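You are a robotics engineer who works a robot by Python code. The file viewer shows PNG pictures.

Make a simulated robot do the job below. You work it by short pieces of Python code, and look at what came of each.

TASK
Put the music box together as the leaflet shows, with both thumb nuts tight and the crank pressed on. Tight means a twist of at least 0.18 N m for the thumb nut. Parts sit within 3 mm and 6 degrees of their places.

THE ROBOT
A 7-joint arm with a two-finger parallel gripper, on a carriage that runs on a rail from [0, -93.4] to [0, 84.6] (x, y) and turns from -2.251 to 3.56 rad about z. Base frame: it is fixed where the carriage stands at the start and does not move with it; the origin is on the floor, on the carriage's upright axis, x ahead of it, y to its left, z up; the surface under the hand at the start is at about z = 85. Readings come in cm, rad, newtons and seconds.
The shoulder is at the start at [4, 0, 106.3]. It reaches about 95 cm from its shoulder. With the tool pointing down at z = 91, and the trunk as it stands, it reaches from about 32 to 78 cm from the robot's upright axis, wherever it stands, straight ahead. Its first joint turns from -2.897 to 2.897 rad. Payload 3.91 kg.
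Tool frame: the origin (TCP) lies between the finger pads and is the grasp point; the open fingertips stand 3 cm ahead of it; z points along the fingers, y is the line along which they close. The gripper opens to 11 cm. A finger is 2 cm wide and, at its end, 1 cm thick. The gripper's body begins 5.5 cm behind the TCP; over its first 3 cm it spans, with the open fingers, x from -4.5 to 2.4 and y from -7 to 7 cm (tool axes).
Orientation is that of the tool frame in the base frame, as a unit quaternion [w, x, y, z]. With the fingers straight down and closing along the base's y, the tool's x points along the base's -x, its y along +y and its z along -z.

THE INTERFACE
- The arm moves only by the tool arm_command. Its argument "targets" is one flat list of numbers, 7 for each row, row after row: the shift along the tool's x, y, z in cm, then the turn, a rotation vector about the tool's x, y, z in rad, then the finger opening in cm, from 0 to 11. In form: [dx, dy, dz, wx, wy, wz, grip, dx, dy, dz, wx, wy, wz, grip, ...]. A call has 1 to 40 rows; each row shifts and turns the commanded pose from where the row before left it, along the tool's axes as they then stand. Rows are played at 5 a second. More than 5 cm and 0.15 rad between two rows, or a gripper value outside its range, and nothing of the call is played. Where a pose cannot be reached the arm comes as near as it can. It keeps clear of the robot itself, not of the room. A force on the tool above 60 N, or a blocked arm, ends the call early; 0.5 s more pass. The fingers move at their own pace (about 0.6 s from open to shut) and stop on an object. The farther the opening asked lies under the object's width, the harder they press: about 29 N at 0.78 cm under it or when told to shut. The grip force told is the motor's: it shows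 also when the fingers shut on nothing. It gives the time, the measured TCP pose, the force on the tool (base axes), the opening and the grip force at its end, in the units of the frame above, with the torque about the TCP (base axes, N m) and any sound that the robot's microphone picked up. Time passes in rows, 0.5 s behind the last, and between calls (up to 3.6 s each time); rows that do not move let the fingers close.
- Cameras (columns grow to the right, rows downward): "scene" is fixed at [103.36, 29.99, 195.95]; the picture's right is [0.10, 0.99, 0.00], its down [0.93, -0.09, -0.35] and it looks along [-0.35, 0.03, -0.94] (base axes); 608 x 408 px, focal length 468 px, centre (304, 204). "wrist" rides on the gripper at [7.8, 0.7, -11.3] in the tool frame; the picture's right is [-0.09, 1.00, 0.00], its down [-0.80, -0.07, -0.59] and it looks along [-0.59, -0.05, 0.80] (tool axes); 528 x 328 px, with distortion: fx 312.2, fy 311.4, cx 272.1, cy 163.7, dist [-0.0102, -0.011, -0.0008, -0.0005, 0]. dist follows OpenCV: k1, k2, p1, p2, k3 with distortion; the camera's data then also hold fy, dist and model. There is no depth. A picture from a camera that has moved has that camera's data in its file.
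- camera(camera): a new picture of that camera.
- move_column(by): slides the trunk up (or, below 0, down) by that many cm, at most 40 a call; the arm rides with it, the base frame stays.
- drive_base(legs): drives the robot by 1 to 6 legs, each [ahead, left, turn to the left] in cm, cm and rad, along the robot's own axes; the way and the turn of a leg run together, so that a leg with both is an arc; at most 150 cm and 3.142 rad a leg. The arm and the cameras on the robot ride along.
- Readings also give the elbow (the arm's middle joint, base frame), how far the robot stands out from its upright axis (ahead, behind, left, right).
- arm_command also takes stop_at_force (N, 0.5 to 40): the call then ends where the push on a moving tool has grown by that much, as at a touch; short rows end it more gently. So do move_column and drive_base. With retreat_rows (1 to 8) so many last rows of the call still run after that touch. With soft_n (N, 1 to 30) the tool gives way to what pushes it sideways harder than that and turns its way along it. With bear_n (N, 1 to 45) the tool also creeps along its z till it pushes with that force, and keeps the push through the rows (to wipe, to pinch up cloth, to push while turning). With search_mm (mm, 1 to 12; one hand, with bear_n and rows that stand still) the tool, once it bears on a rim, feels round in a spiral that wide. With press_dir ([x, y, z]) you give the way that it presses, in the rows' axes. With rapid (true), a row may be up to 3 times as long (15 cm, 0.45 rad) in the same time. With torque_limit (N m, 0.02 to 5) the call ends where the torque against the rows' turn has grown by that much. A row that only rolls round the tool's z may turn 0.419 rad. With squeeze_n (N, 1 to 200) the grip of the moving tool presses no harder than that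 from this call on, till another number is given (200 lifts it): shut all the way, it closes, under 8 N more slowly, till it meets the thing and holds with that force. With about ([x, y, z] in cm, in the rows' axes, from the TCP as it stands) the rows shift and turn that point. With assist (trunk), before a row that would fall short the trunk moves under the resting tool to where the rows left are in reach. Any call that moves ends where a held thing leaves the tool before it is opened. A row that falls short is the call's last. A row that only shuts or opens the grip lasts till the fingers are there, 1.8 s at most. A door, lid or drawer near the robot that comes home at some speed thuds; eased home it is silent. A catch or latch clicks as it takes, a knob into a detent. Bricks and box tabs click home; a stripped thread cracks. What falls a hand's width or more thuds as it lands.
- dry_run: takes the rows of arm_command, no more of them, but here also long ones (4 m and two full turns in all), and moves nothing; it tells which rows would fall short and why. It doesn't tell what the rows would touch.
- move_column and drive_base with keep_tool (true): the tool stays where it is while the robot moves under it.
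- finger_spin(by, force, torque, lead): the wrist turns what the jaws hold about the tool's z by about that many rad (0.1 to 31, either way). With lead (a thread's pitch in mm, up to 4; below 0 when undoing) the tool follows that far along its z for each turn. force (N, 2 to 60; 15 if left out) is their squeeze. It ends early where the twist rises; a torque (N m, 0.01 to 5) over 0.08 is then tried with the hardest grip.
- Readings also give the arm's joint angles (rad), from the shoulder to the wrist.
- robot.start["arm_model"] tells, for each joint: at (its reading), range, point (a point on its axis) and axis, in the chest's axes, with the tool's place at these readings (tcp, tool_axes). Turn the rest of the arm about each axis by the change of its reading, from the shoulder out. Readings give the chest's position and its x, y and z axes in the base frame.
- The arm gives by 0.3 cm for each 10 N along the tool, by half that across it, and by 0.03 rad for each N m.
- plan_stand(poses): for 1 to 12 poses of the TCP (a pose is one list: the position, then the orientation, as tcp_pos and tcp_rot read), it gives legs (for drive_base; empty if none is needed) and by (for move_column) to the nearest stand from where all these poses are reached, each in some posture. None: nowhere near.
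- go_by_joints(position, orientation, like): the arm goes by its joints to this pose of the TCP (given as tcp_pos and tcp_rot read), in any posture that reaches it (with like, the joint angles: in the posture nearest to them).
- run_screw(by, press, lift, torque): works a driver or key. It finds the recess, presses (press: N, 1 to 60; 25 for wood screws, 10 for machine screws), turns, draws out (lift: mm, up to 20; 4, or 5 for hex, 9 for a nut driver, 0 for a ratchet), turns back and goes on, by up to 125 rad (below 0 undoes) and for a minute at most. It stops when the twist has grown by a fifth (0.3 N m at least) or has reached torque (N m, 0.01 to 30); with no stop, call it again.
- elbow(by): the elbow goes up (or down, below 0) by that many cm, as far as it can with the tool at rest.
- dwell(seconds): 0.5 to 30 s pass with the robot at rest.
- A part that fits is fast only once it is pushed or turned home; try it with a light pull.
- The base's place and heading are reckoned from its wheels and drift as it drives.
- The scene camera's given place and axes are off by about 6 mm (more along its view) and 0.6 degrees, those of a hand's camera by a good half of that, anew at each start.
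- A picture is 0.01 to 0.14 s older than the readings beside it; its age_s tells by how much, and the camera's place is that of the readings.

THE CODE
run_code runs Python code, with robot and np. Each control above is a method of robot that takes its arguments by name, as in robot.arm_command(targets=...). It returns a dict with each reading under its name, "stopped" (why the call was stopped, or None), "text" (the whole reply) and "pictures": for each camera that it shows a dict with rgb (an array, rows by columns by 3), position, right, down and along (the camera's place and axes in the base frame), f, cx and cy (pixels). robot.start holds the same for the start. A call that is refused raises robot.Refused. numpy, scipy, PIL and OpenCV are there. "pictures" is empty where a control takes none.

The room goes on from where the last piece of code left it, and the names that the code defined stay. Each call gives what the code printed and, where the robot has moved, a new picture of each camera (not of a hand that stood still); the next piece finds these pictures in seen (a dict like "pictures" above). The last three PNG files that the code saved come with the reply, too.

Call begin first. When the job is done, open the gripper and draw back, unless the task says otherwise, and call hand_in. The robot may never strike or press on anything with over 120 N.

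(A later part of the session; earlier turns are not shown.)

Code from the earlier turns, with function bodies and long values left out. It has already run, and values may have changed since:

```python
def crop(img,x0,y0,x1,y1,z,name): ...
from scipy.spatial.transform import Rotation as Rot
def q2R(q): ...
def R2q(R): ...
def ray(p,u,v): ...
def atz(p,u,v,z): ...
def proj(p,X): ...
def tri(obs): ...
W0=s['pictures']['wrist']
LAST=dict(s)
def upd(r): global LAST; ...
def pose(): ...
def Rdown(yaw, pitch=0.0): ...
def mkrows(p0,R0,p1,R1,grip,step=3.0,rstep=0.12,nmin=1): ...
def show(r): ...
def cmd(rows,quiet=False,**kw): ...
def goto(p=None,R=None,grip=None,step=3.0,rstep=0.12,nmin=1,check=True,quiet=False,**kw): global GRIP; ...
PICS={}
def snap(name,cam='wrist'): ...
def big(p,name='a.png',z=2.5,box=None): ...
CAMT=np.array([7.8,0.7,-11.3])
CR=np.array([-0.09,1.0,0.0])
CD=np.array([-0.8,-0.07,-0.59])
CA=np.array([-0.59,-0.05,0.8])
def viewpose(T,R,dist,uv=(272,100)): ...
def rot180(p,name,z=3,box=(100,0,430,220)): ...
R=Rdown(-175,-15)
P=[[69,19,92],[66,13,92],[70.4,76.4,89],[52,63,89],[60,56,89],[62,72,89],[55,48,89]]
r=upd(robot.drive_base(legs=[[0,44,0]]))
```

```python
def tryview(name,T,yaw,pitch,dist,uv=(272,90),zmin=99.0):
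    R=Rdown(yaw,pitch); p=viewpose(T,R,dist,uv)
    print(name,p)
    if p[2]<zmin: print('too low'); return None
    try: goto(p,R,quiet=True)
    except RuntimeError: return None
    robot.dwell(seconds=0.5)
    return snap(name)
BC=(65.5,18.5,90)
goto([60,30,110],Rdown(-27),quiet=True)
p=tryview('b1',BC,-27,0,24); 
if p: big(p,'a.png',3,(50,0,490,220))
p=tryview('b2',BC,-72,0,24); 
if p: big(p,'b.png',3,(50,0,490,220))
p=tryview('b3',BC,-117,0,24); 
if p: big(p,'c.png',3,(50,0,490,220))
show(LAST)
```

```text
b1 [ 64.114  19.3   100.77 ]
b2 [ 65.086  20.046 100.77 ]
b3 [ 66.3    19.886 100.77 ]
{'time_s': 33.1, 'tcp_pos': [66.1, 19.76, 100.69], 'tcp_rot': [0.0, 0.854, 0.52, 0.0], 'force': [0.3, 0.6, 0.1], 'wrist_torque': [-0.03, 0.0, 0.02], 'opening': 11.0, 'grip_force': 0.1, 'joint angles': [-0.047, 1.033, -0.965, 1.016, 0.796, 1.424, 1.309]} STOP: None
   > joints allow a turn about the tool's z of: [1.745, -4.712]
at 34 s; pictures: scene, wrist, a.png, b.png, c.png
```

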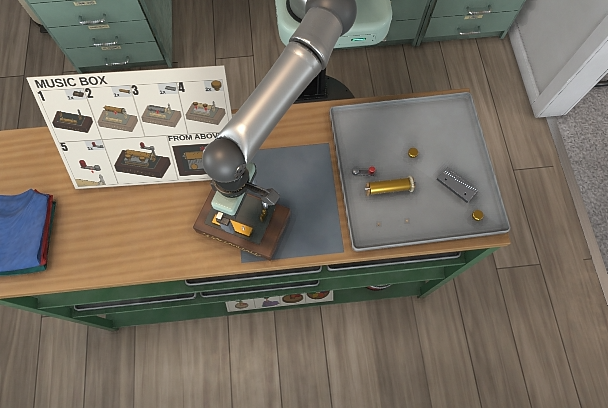

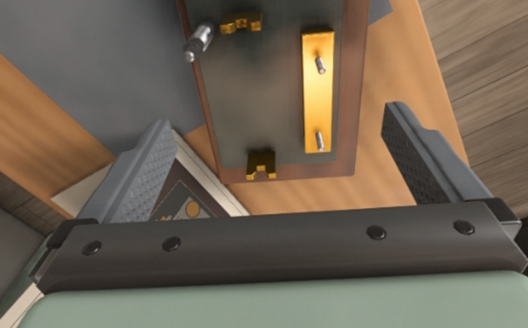

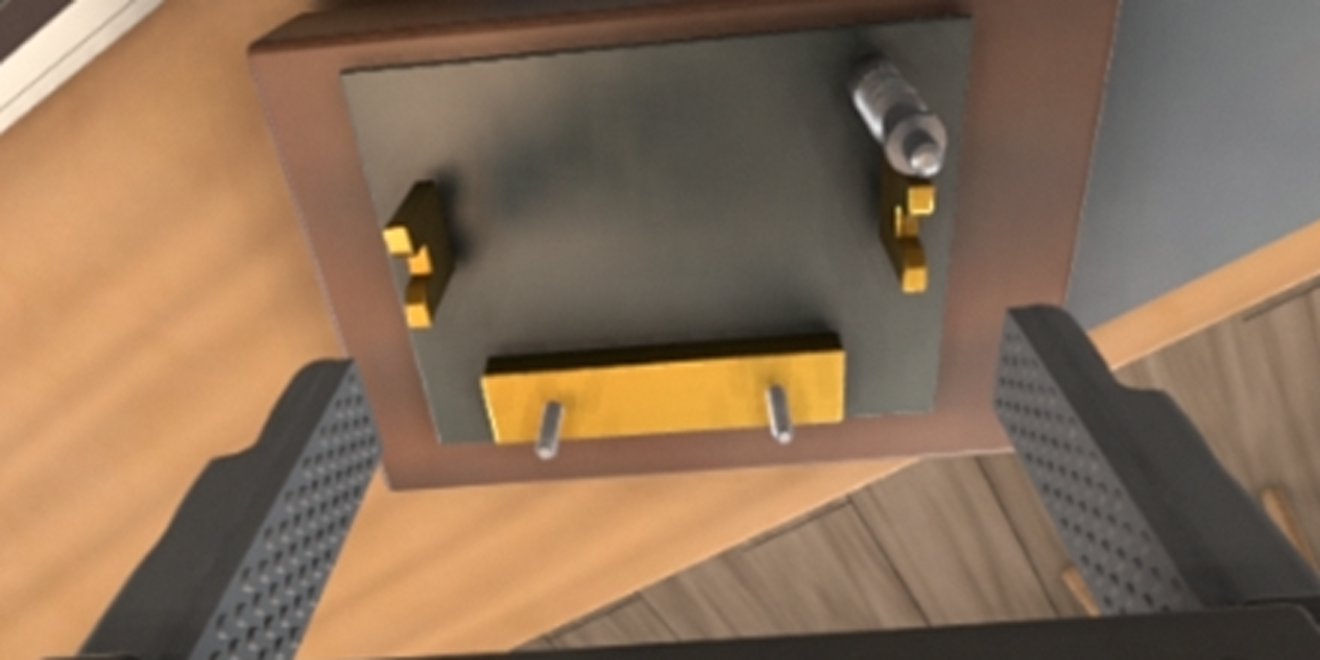

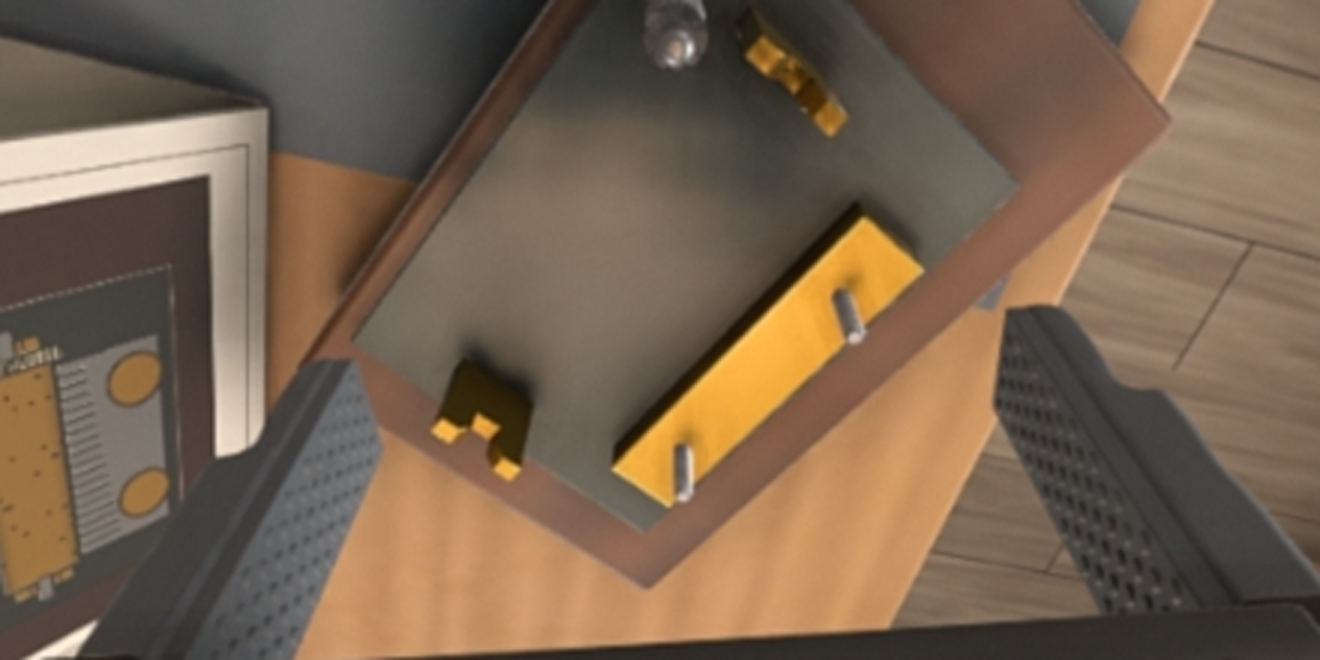

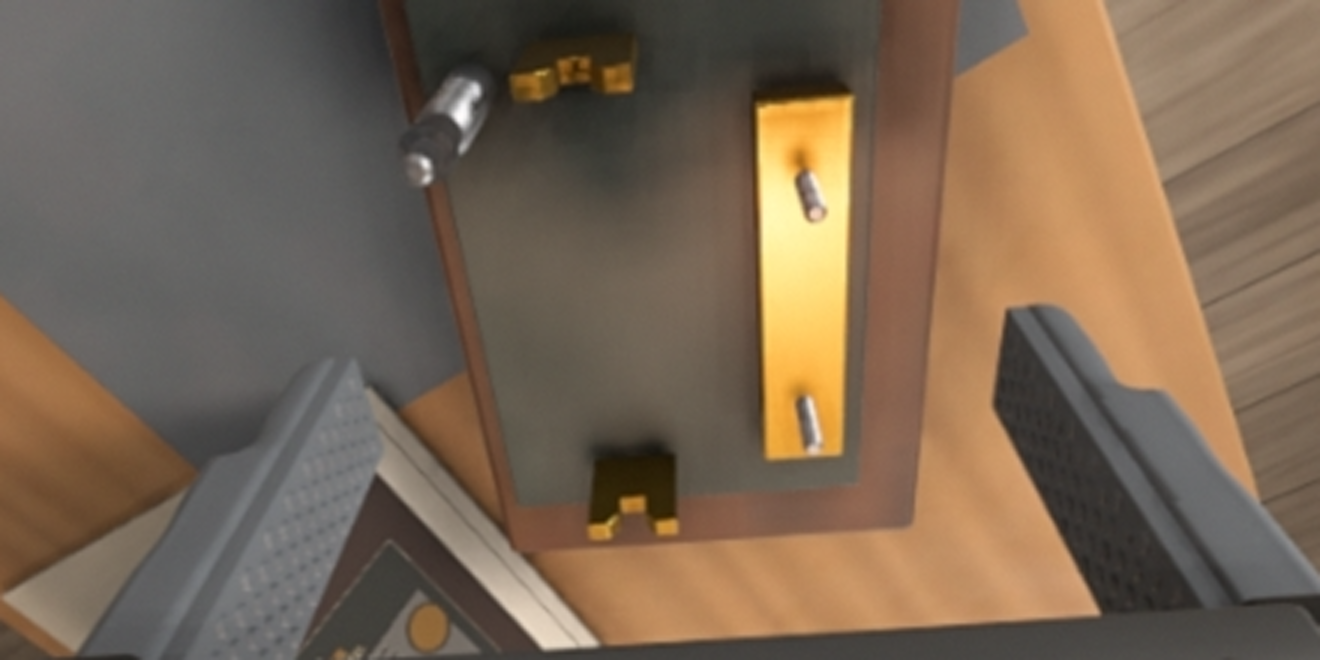

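```python
BC=(64.5,18.5,90)
p=tryview('b4',BC,-165,5,25,(272,100)); 
if p: big(p,'a.png',3,(50,0,490,220))
p=tryview('b5',BC,-200,0,25,(272,100)); 
if p: big(p,'b.png',3,(50,0,490,220))
goto(None,Rdown(-100),quiet=True)
goto(None,Rdown(-20),quiet=True)
p=tryview('b6',BC,20,0,25,(272,100)); 
if p: big(p,'c.png',3,(50,0,490,220))
show(LAST)
```

```text
b4 [ 66.173  18.765 101.568]
b5 [ 66.964  17.414 101.377]
b6 [ 61.915  17.748 101.377]
{'time_s': 45.7, 'tcp_pos': [61.99, 17.87, 101.37], 'tcp_rot': [0.0, -0.172, 0.985, 0.0], 'force': [0.9, 0.0, 0.0], 'wrist_torque': [0.01, 0.01, -0.03], 'opening': 11.0, 'grip_force': 0.0, 'joint angles': [0.086, 0.819, -0.609, 1.206, 0.457, 1.25, -1.03]} STOP: None
   > joints allow a turn about the tool's z of: [4.363, -2.269]
at 46 s; pictures: scene, wrist, a.png, b.png, c.png
```

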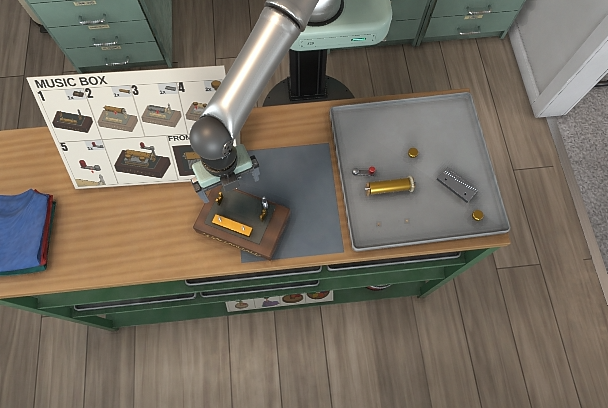

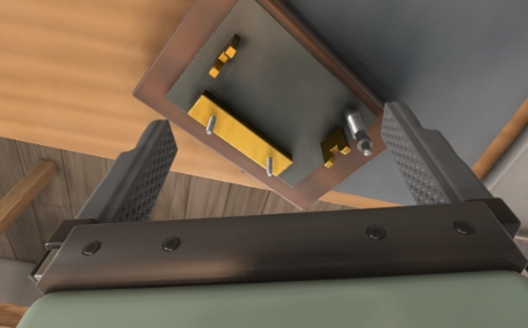

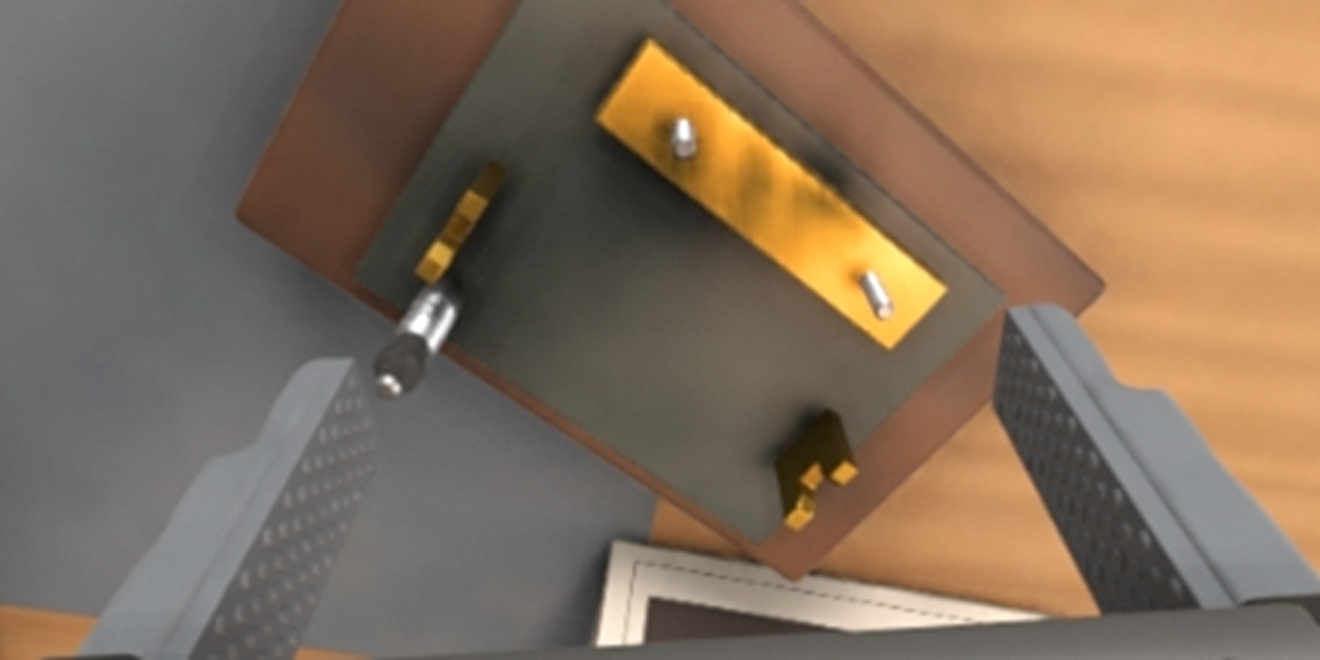

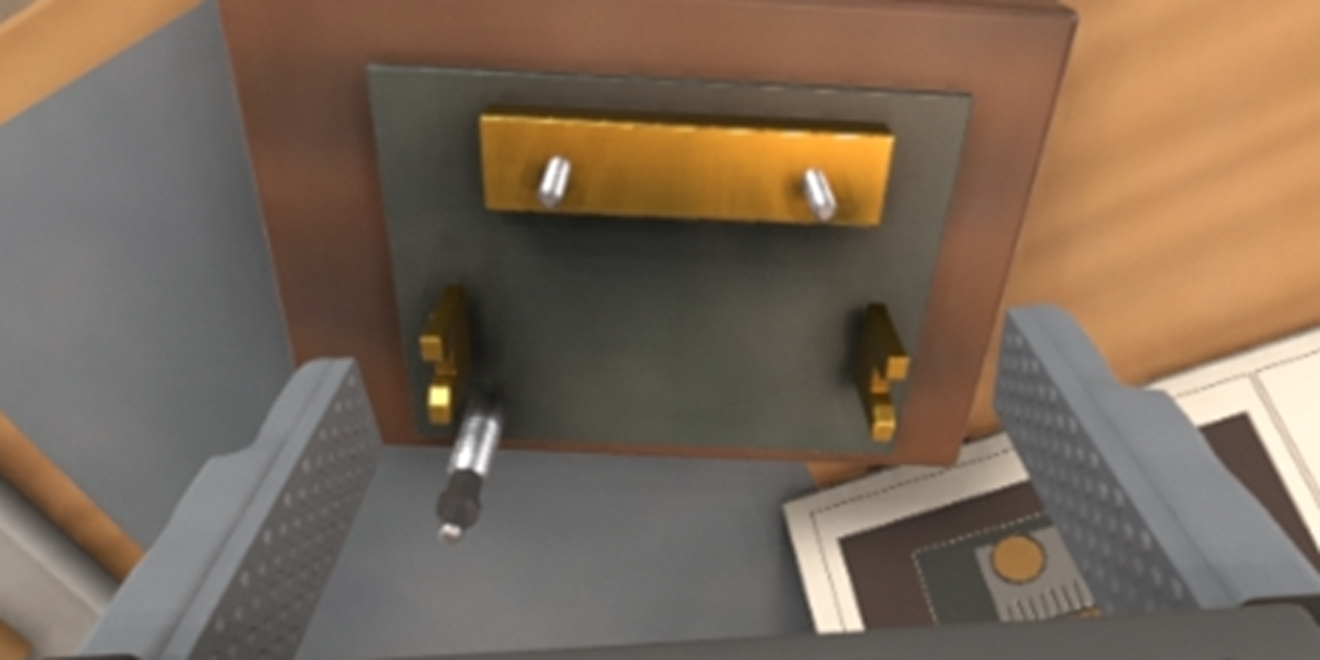

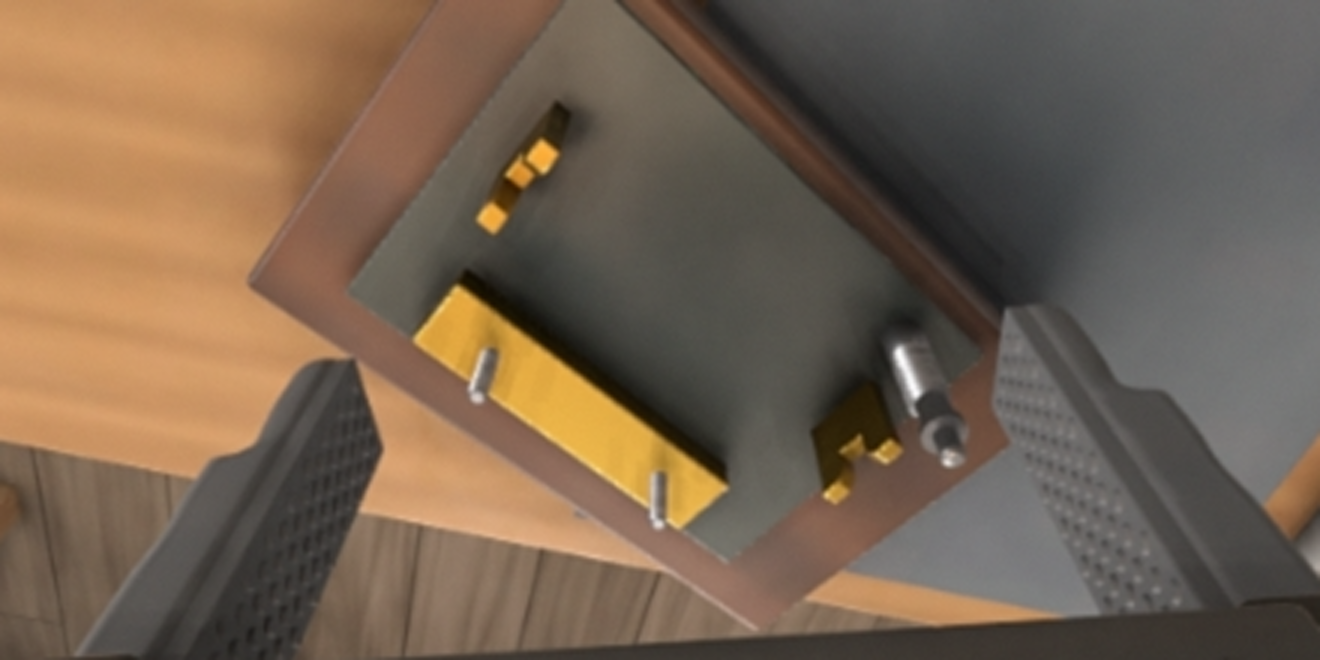

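```python
p=tryview('b7',BC,63,0,25,(272,100)); 
if p: big(p,'a.png',3,(50,0,490,220))
p=tryview('b8',BC,105,0,25,(272,100)); 
if p: big(p,'b.png',3,(50,0,490,220))
goto(None,Rdown(30),quiet=True)
p=tryview('b9',BC,-27,-20,25,(272,90)); 
if p: big(p,'c.png',3,(50,0,490,220))
show(LAST)
```

```text
b7 [ 63.122  16.187 101.377]
b8 [ 65.024  15.859 101.377]
b9 [ 59.325  21.268 100.304]
{'time_s': 55.8, 'tcp_pos': [59.3, 21.06, 100.28], 'tcp_rot': [0.166, 0.23, 0.958, -0.04], 'force': [-0.1, -0.6, -0.6], 'wrist_torque': [-0.03, 0.0, 0.0], 'opening': 11.0, 'grip_force': 0.1, 'joint angles': [-0.201, 0.632, -0.798, 1.702, 0.672, 0.707, -0.407]} STOP: None
   > joints allow a turn about the tool's z of: [3.665, -3.84]
at 56 s; pictures: scene, wrist, a.png, b.png, c.png
```

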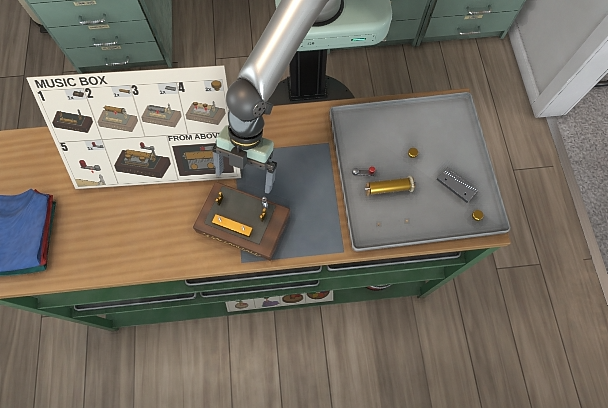

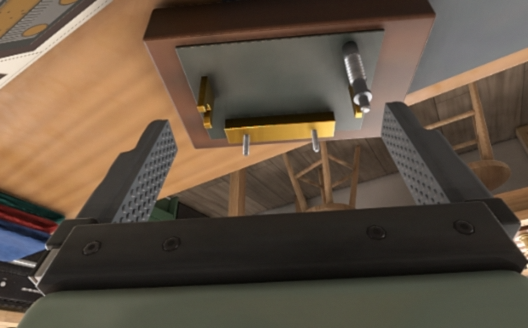

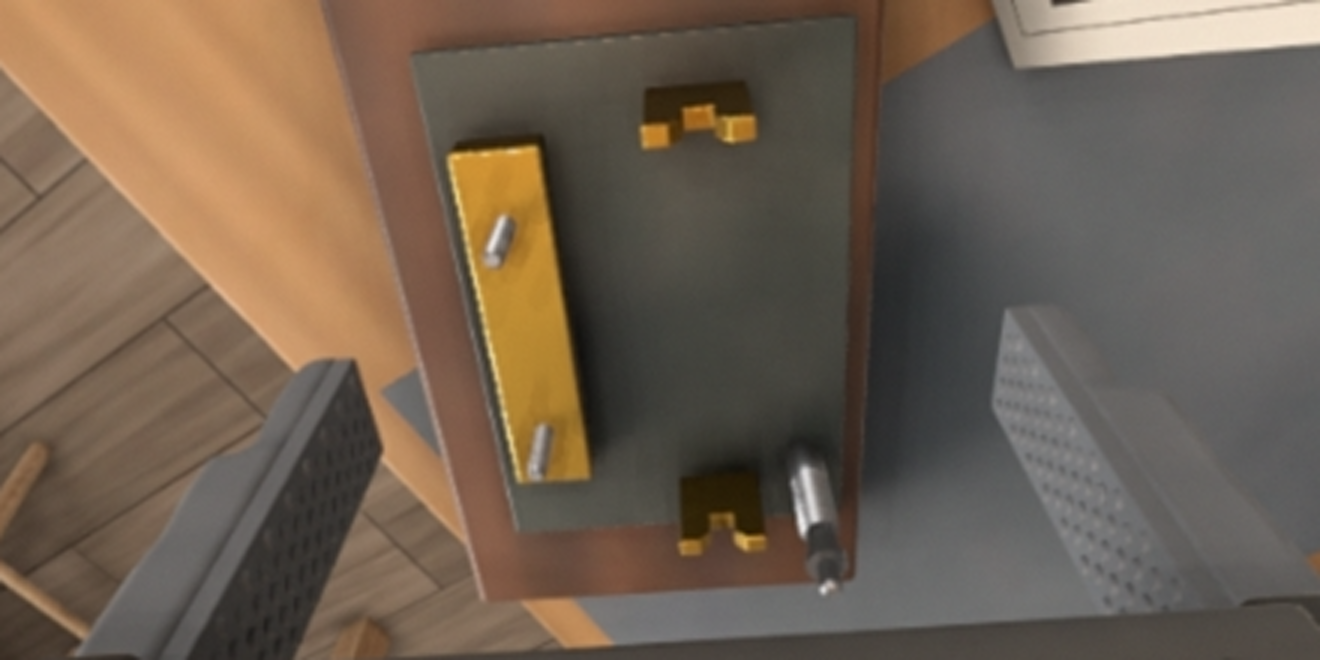

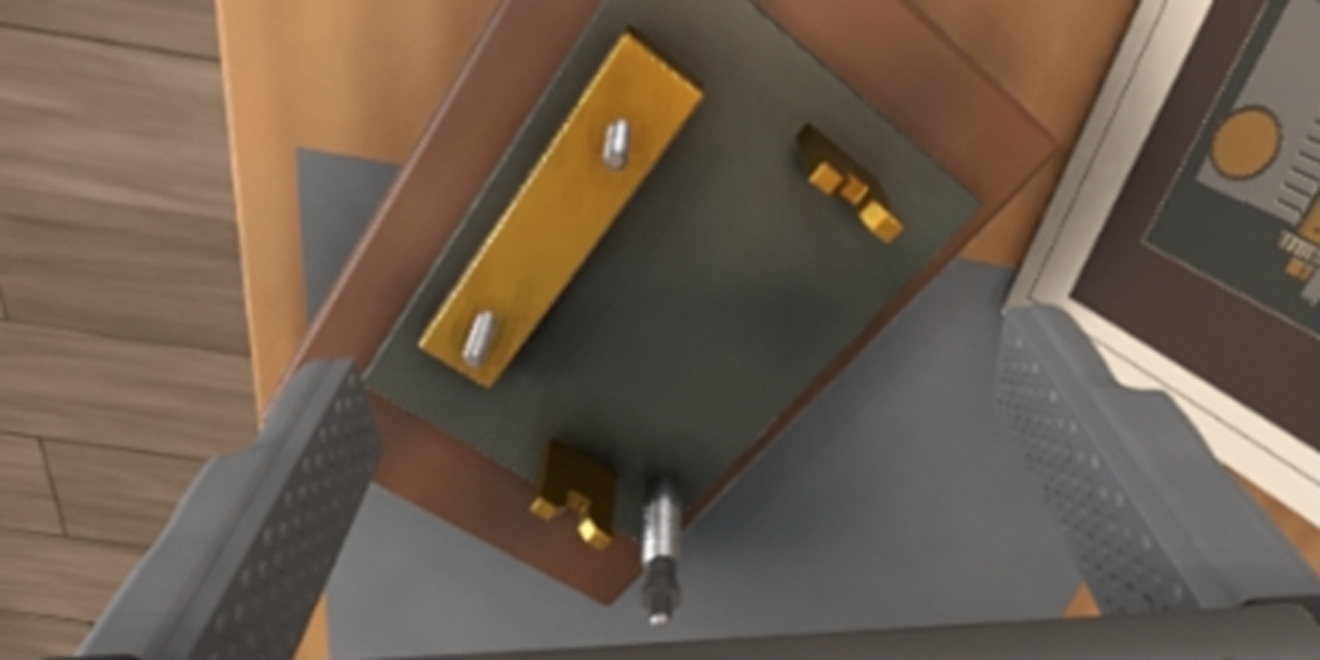

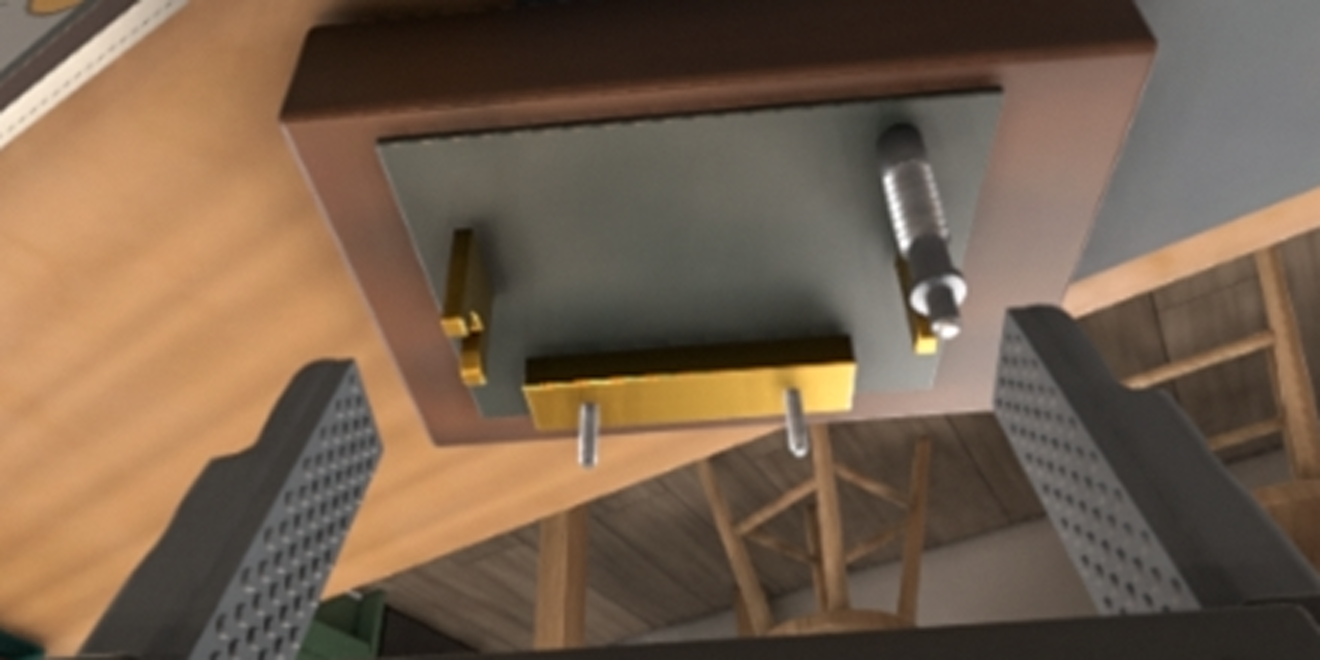

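```python
from scipy.optimize import least_squares
A={
'b1':dict(BLN=(483,376),BLF=(496,442),BRN=(844,350),BRF=(842,421),PLN=(343,73),PLF=(440,442),PRN=(971,17),PRF=(933,410),SL=(546,451),SR=(785,434),W=(927,161),LN=(398,240),LF=(419,314),RN=(921,198),RF=(913,277),LS=(420,260)),
'b2':dict(BLN=(613,468),BLF=(668,506),BRN=(864,215),BRF=(923,270),PLN=(355,343),PLF=(646,531),PRF=(1018,186),SL=(684,493),SR=(854,333),W=(677,52),LN=(446,431),LF=(506,467),LS=(484,426),RN=(762,55),RF=(830,120)),
'b3':dict(BRN=(756,102),BRF=(853,95),BLN=(766,459),BLF=(843,455),PLN=(519,505),PLF=(857,483),SR=(816,213),SL=(814,446),W=(419,171),LN=(600,531),LF=(666,526),LS=(633,504),RN=(527,87),RF=(618,78),RS=(574,70)),
'b4':dict(BRF=(650,39),BRN=(596,120),BLF=(947,290),BLN=(890,349),PRN=(355,275),PLF=(1005,298),PLN=(760,543),SR=(684,148),SL=(884,311),W=(388,387),LF=(844,472),LN=(798,518),LS=(812,476),RN=(430,270),RF=(472,205)),
'b5':dict(BRF=(481,116),BRN=(486,209),BLF=(893,137),BLN=(880,225),PRF=(368,66),PLF=(971,96),PLN=(893,452),PRN=(419,436),SR=(551,198),SL=(824,212),W=(450,533),RF=(432,347),RN=(439,411),LF=(897,366),LN=(882,430),LS=(880,383)),
'b6':dict(BLN=(460,284),BLF=(414,339),BRN=(728,487),BRF=(681,528),PLF=(350,291),PRF=(729,561),PRN=(982,352),SL=(478,396),SR=(658,521),W=(952,458),LN=(542,155),LF=(491,217),LS=(519,174),RN=(886,453),RF=(835,492)),
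'b7':dict(BLF=(449,154),BLN=(540,146),BRF=(518,481),BRN=(590,478),PLF=(414,55),PLN=(854,18),PRF=(519,531),SL=(493,259),SR=(537,472),W=(828,588),LF=(655,135),LN=(740,128),LS=(699,117),RF=(691,546),RN=(754,542),RS=(722,521)),
'b8':dict(BLF=(628,33),BLN=(704,96),BRF=(419,346),BRN=(488,388),PLN=(982,205),PRF=(364,381),SL=(615,160),SR=(475,357),W=(659,619),LF=(826,178),LN=(884,227),LS=(853,190),RF=(543,509),RN=(598,540)),
'b9':dict(BLN=(524,386),BRN=(856,364),BLF=(536,428),BRF=(852,409),PLN=(378,143),PRN=(1002,92),PLF=(481,417),PRF=(933,386),SL=(588,461),SR=(799,451),W=(947,329),LN=(455,327),LF=(474,379),RF=(926,346)),
}
def c2uv(XY,z=3,o=(50,0)): return (o[0]+(XY[0]+.5)/z-.5, o[1]+(XY[1]+.5)/z-.5)
OBS={k:{n:c2uv(xy) for n,xy in d.items()} for k,d in A.items()}
def camR(p):
    M=np.stack([p['right'],p['down'],p['along']],1); U,_,Vt=np.linalg.svd(M); return U@Vt
Ms=[];ts=[]
for k,p in PICS.items():
    t,R=p['tcp']; Ms.append(R.T@camR(p)); ts.append(R.T@(p['position']-t))
    print(k,ts[-1],Rot.from_matrix(Ms[0].T@Ms[-1]).as_rotvec())
MN=Rot.from_matrix(Ms).mean().as_matrix(); TN=np.mean(ts,0); print(MN,TN)
def toolpose(p):
    R=camR(p)@MN.T; return np.array(p['position'])-R@TN, R
def cam(p,cal=None,dv=None):
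    cal=CAL if cal is None else cal
    t,R=toolpose(p)
    if dv is not None: t=t+dv[:3]; R=Rot.from_rotvec(dv[3:]).as_matrix()@R
    Rc=R@MN@Rot.from_rotvec(cal[3:6]).as_matrix()
    q=dict(p); q['position']=t+R@(TN+cal[:3]); q['right'],q['down'],q['along']=Rc.T
    return q
def bundle(OBS,cal0,fixcal=False,sp=0.05,sr=0.002,spx=0.5):
    views=list(OBS); names=sorted({n for d in OBS.values() for n in d if sum(n in e for e in OBS.values())>1})
    X0=[tri([(cam(PICS[k],cal0),*OBS[k][n]) for k in views if n in OBS[k]])[0] for n in names]
    def f(x,det=False):
        cal=x[:6]; dv=x[6:6+6*len(views)].reshape(-1,6); X=x[6+6*len(views):].reshape(-1,3)
        r=[];D={}
        for i,k in enumerate(views):
            c=cam(PICS[k],cal,dv[i]); ns=[n for n in OBS[k] if n in names]
            e=proj(c,X[[names.index(n) for n in ns]])-np.array([OBS[k][n] for n in ns]); r.append(e.ravel()/spx); D[k]=dict(zip(ns,e))
        r.append((dv/np.array([sp]*3+[sr]*3)).ravel())
        r.append((cal-cal0)*1e4 if fixcal else cal/np.array([.3]*3+[.006]*3))
        return D if det else np.concatenate(r)
    x0=np.concatenate([cal0,np.zeros(6*len(views)),np.ravel(X0)])
    o=least_squares(f,x0,loss='soft_l1',f_scale=2,x_scale='jac')
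    C=np.linalg.inv(o.jac.T@o.jac)
    x=o.x; D=f(x,True)
    print('rms px',np.sqrt(np.mean([e**2 for d in D.values() for e in d.values()])))
    for k,d in D.items():
        for n,e in d.items():
            if np.linalg.norm(e)>1.3: print(' out',k,n,e)
    return x[:6],np.sqrt(np.diag(C))[:6],dict(zip(views,x[6:6+6*len(views)].reshape(-1,6))),dict(zip(names,x[6+6*len(views):].reshape(-1,3)))
CAL,sd,DV,BX=bundle(OBS,np.zeros(6))
np.set_printoptions(precision=4)
print(CAL,sd)
for k,v in DV.items(): print(k,v)
np.set_printoptions(precision=3)
for k,v in BX.items(): print(k,v)
```

```text
box_far0 [  8.032   0.566 -11.354] [0. 0. 0.]
leaf0 [  7.837   0.814 -11.221] [-0.001  0.002  0.001]
leafB0 [  7.93    0.671 -11.265] [-0.001  0.004 -0.   ]
leafB1 [  7.85    0.655 -11.115] [-0.001  0.    -0.   ]
leafB2 [  7.715   0.906 -11.111] [ 0.001 -0.     0.001]
leafT0 [  7.875   0.961 -11.222] [0.004 0.002 0.   ]
leafT1 [  7.762   0.772 -11.265] [ 0.     0.002 -0.002]
leafT2 [  7.843   0.794 -11.217] [0.001 0.001 0.001]
b1 [  7.714   0.561 -11.234] [-0.001  0.001 -0.001]
b2 [  7.765   0.665 -11.198] [-0.001  0.005  0.003]
b3 [  7.928   0.879 -11.27 ] [ 0.001  0.003 -0.003]
b4 [  7.886   0.75  -11.209] [0.    0.002 0.   ]
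b5 [  7.826   0.688 -11.3  ] [ 0.001  0.004 -0.002]
b6 [  7.991   0.625 -11.24 ] [-0.001 -0.     0.001]
b7 [  7.923   0.701 -11.199] [-0.001 -0.001  0.   ]
b8 [  7.941   0.817 -11.131] [0.001 0.003 0.002]
b9 [  7.968   0.551 -11.258] [-0.     0.002  0.   ]
[[-0.089 -0.801 -0.592]
 [ 0.996 -0.071 -0.053]
 [ 0.    -0.594  0.804]] [  7.87    0.728 -11.224]
rms px 0.34651687175573204
 out b6 LS [ 1.793 -0.57 ]
[ 0.4788 -0.0976  0.0156 -0.0016 -0.0017 -0.0043] [0.148  0.0703 0.2698 0.0021 0.0035 0.0044]
b1 [-0.0463 -0.0156  0.004   0.0014  0.0009 -0.0006]
b2 [-0.0353 -0.0024 -0.0284  0.0004  0.0005 -0.0018]
b3 [-0.0472 -0.0326 -0.0095 -0.0005  0.0011  0.0002]
b4 [-0.0084 -0.0634  0.0561 -0.0015  0.0011  0.0018]
b5 [ 0.056   0.0473 -0.0783  0.0005 -0.001  -0.0008]
b6 [ 0.015   0.0154 -0.0132 -0.0004 -0.0005 -0.0017]
b7 [ 0.0037  0.0171  0.0641  0.0001 -0.0002  0.0006]
b8 [ 0.0131 -0.0453  0.0265 -0.0001 -0.0012  0.0003]
b9 [ 0.0518  0.0948 -0.0214  0.0004 -0.0008  0.0029]
BLF [66.807 11.812 90.19 ]
BLN [64.931 12.793 90.201]
BRF [71.22  20.339 90.203]
BRN [69.311 21.318 90.234]
LF [62.141 13.552 92.213]
LN [60.528 14.384 92.232]
LS [61.309 14.012 91.222]
PLF [66.512  9.748 88.947]
PLN [57.367 14.465 88.988]
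PRF [73.111 22.532 88.949]
PRN [63.886 27.215 88.972]
RF [67.358 23.665 92.22 ]
RN [65.725 24.507 92.235]
RS [66.499 24.12  91.148]
SL [66.696 13.899 92.381]
SR [69.444 19.232 92.352]
W [63.918 24.727 94.992]
at 56 s; pictures: none, as the robot has not moved
```

```python
def toolcam(cal=None):
    cal=CAL if cal is None else cal
    Rc=MN@Rot.from_rotvec(cal[3:6]).as_matrix(); q=dict(W0); q['position']=TN+cal[:3]; q['right'],q['down'],q['along']=Rc.T; return q
for cal in (np.zeros(6),CAL):
    print(proj(toolcam(cal),[[1,-5.5,3],[-1,-5.5,3],[1,5.5,3],[-1,5.5,3]]))
print([c2uv(x) for x in [(355,360),(382,447),(1007,309),(994,405)]])
goto([58,23,104],Rdown(-27,0),quiet=True); robot.dwell(seconds=.5); big(snap('b10'),'a.png',3,(50,0,490,220))
goto([63,12,108],Rdown(-27,0),quiet=True); robot.dwell(seconds=.5); big(snap('b11'),'b.png',3,(50,0,490,220))
goto([66,20,104],Rdown(-90,0),quiet=True)
p=tryview('b12',BC,-150,25,24,(272,100)); big(p,'c.png',3,(50,0,490,220))
```

```text
[[161.928 114.442]
 [172.802 147.154]
 [381.616  96.676]
 [377.138 131.786]]
[[167.196 121.764]
 [177.474 153.449]
 [383.449 105.472]
 [378.794 139.417]]
[(168.0, 119.66666666666667), (177.0, 148.66666666666666), (385.3333333333333, 102.66666666666667), (381.0, 134.66666666666666)]
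b12 [ 62.518  17.191 100.447]
at 66 s; pictures: scene, wrist, a.png, b.png, c.png
```

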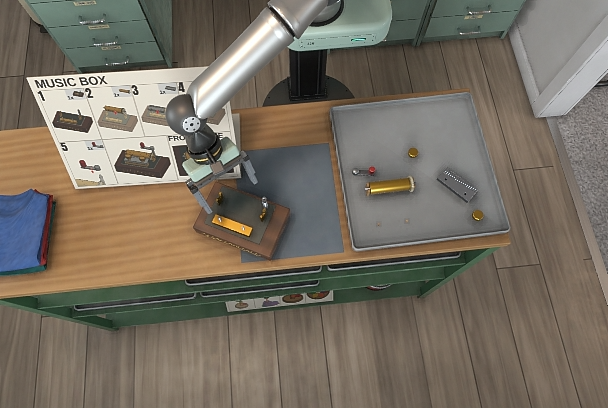

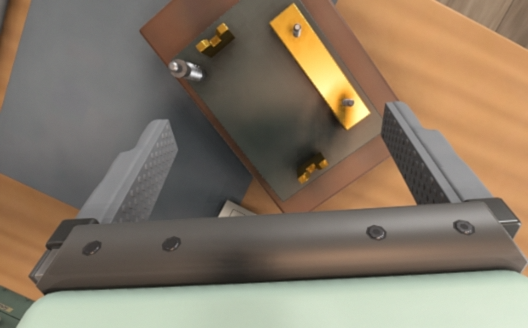

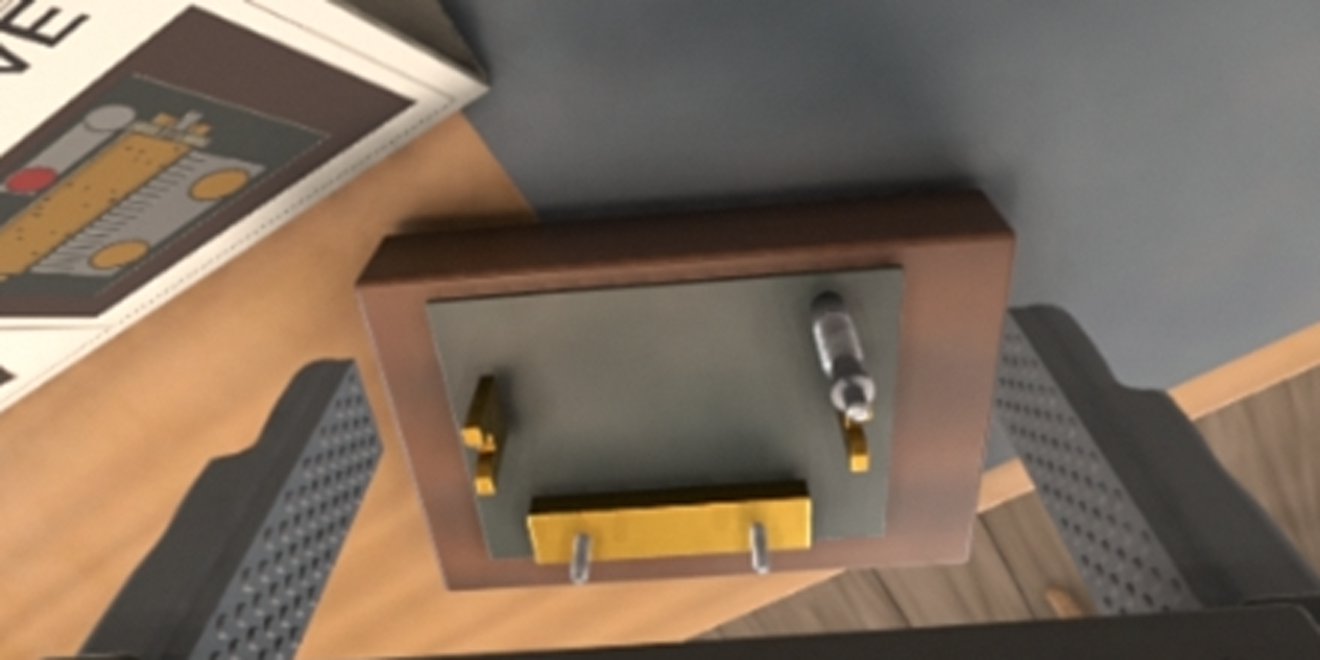

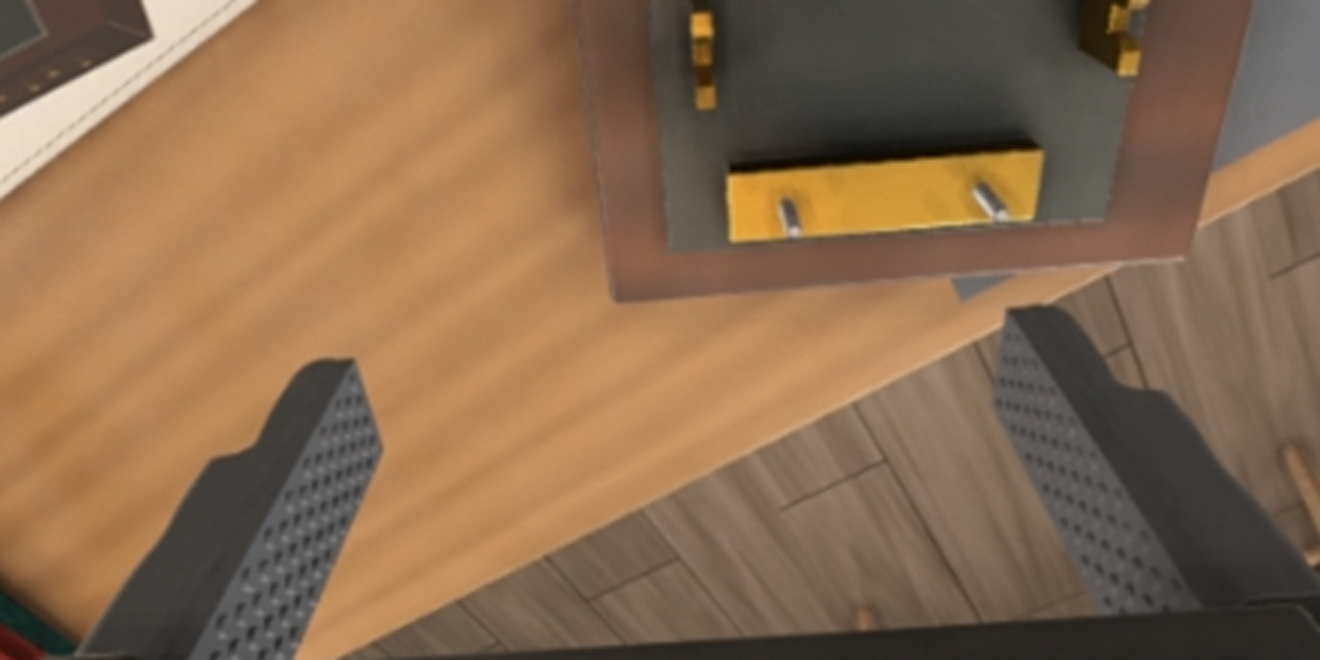

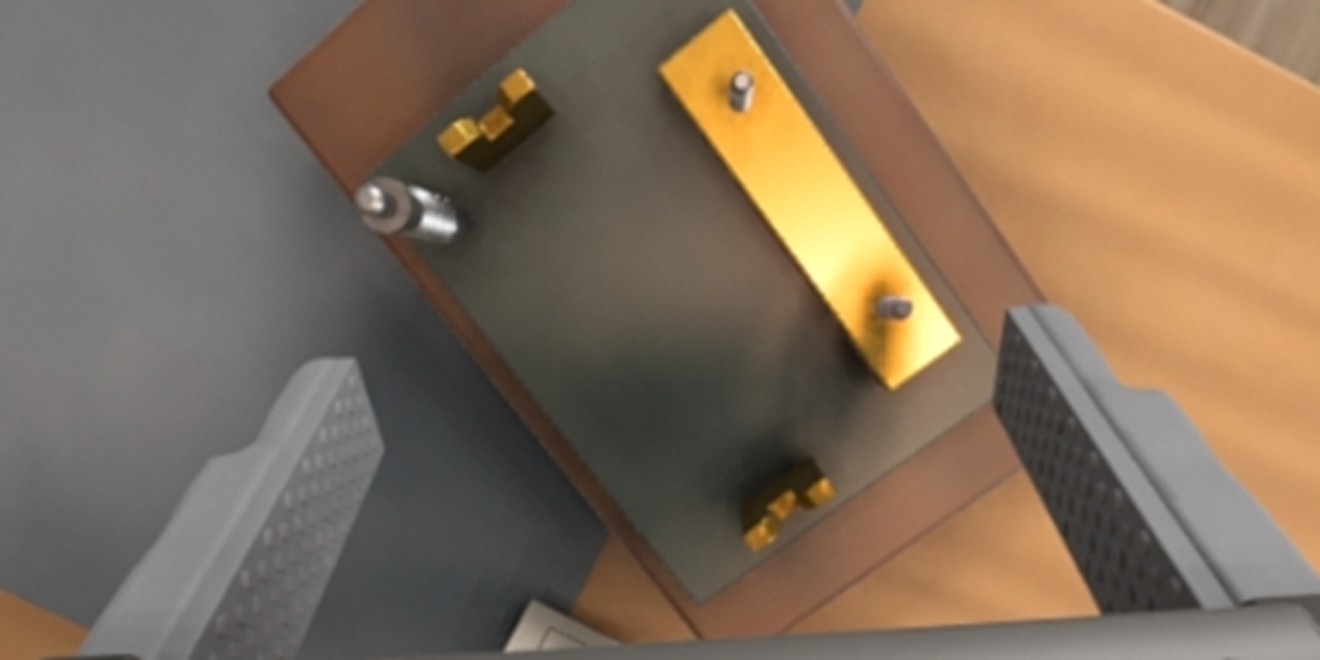

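```python
A['b10']=dict(PLN=(428,301),PRN=(903,268),PLF=(492,559),PRF=(885,535),BLN=(528,516),BLF=(537,562),BRN=(811,498),BRF=(809,547),SL=(579,576),SR=(761,566),W=(858,411),LN=(474,438),LF=(485,485),RF=(859,461))
A['b11']=dict(BLN=(728,175),BLF=(731,241),BRN=(1043,149),BRF=(1033,218),PLF=(671,252),PRF=(1106,219),SL=(794,230),SR=(1000,213),LN=(702,25),LF=(706,97),RF=(1129,63))
A['b12']=dict(BRN=(658,69),BRF=(731,8),BLN=(892,389),BLF=(962,339),PLN=(701,604),SR=(742,79),SL=(903,307),W=(369,198),RN=(455,138),RF=(517,84),RS=(494,123),LN=(759,537),LF=(820,492),LS=(783,503))
OBS={k:{n:c2uv(xy) for n,xy in d.items()} for k,d in A.items()}
CAL,sd,DV,BX=bundle(OBS,np.zeros(6))
np.set_printoptions(precision=4)
print(CAL,sd)
for k,v in DV.items(): print(k,v)
np.set_printoptions(precision=3)
for k,v in BX.items(): print(k,v)
for xy in [(355,360),(382,447),(1007,309),(994,405)]: print(atz(toolcam(),*c2uv(xy),3))
def boxframe(BX):
    e=(BX['BRF']+BX['BRN']-BX['BLF']-BX['BLN'])+(BX['PRF']+BX['PRN']-BX['PLF']-BX['PLN']); e[2]=0; e/=np.linalg.norm(e)
    f=np.array([e[1],-e[0],0]); o=(BX['BRF']+BX['BRN']+BX['BLF']+BX['BLN'])/4
    return o,e,f
o,e,f=boxframe(BX); print(o,np.degrees(np.arctan2(e[1],e[0])))
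for k,v in BX.items(): print(k,np.array([(v-o)@e,(v-o)@f,(v-o)[2]]))
```

```text
rms px 0.34158482719539474
 out b6 LS [ 1.892 -0.546]
[ 0.4108 -0.0864 -0.093  -0.0022 -0.0026 -0.0033] [0.0715 0.0556 0.162  0.0019 0.0027 0.0034]
b1 [-0.0827 -0.0174  0.0064  0.0012  0.001  -0.0007]
b2 [-0.0578  0.008  -0.0245  0.0003  0.0004 -0.0019]
b3 [-0.0526 -0.0243 -0.0051 -0.0006  0.001   0.0002]
b4 [ 0.0139 -0.0681  0.0594 -0.0017  0.0007  0.0016]
b5 [ 0.0621  0.0274 -0.0766  0.0001 -0.0011 -0.0011]
b6 [-0.0083 -0.0001 -0.0186 -0.0007 -0.0003 -0.0017]
b7 [-0.015  -0.0062  0.0575 -0.0004  0.      0.0006]
b8 [ 0.0057 -0.0744  0.0227 -0.0005 -0.0011  0.0001]
b9 [ 0.0834  0.0662 -0.0126 -0.0002 -0.001   0.0029]
b10 [ 0.0747  0.0151  0.0478  0.0006 -0.001   0.0005]
b11 [ 0.0385  0.011   0.0103  0.0005 -0.0007 -0.    ]
b12 [-0.0557  0.0541 -0.0799  0.0013  0.001   0.001 ]
BLF [66.773 11.828 90.432]
BLN [64.914 12.804 90.44 ]
BRF [71.176 20.299 90.436]
BRN [69.274 21.279 90.458]
LF [62.131 13.57  92.44 ]
LN [60.533 14.397 92.464]
LS [61.311 14.032 91.45 ]
PLF [66.482  9.777 89.208]
PLN [57.386 14.48  89.22 ]
PRF [73.066 22.486 89.2  ]
PRN [63.896 27.155 89.213]
RF [67.339 23.621 92.436]
RN [65.719 24.457 92.453]
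RS [66.475 24.072 91.366]
SL [66.665 13.901 92.594]
SR [69.411 19.207 92.566]
W [63.915 24.686 95.193]
[ 0.991 -5.472  3.   ]
[-0.825 -5.493  3.   ]
[1.008 5.613 3.   ]
[-0.863  5.619  3.   ]
[68.034 16.552 90.441] 62.68984480743642
BLF [-4.776  1.047 -0.01 ]
BLN [-4.763 -1.053 -0.001]
BRF [ 4.771  1.072 -0.005]
BRN [ 4.768 -1.066  0.016]
LF [-5.358 -3.876  1.998]
LN [-5.357 -5.676  2.023]
LS [-5.323 -4.817  1.009]
PLF [-6.733  1.73  -1.233]
PLN [-6.727 -8.51  -1.221]
PRF [ 7.581  1.749 -1.242]
PRN [ 7.522 -8.541 -1.228]
RF [ 5.962 -3.861  1.995]
RN [ 5.962 -5.683  2.011]
RS [ 5.967 -4.835  0.925]
SL [-2.984 -0.     2.153]
SR [2.991 0.005 2.125]
W [ 5.337 -7.392  4.752]
at 66 s; pictures: none, as the robot has not moved
```

```python
goto([62,25,106],Rdown(-90,0),quiet=True)
CY=(60,55,87.5)
goto([60,50,104],Rdown(-45,0),quiet=True)
p=tryview('c1',CY,0,0,25,(272,100),zmin=96); big(p,'a.png',3,(50,0,490,220))
p=tryview('c2',CY,-90,0,25,(272,100),zmin=96); big(p,'b.png',3,(50,0,490,220))
p=tryview('c3',CY,-175,-10,25,(272,100),zmin=96); big(p,'c.png',3,(50,0,490,220))
```

```text
c1 [57.314 55.178 98.877]
c2 [60.178 57.686 98.877]
c3 [64.619 55.226 98.238]
at 80 s; pictures: scene, wrist, a.png, b.png, c.png
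```

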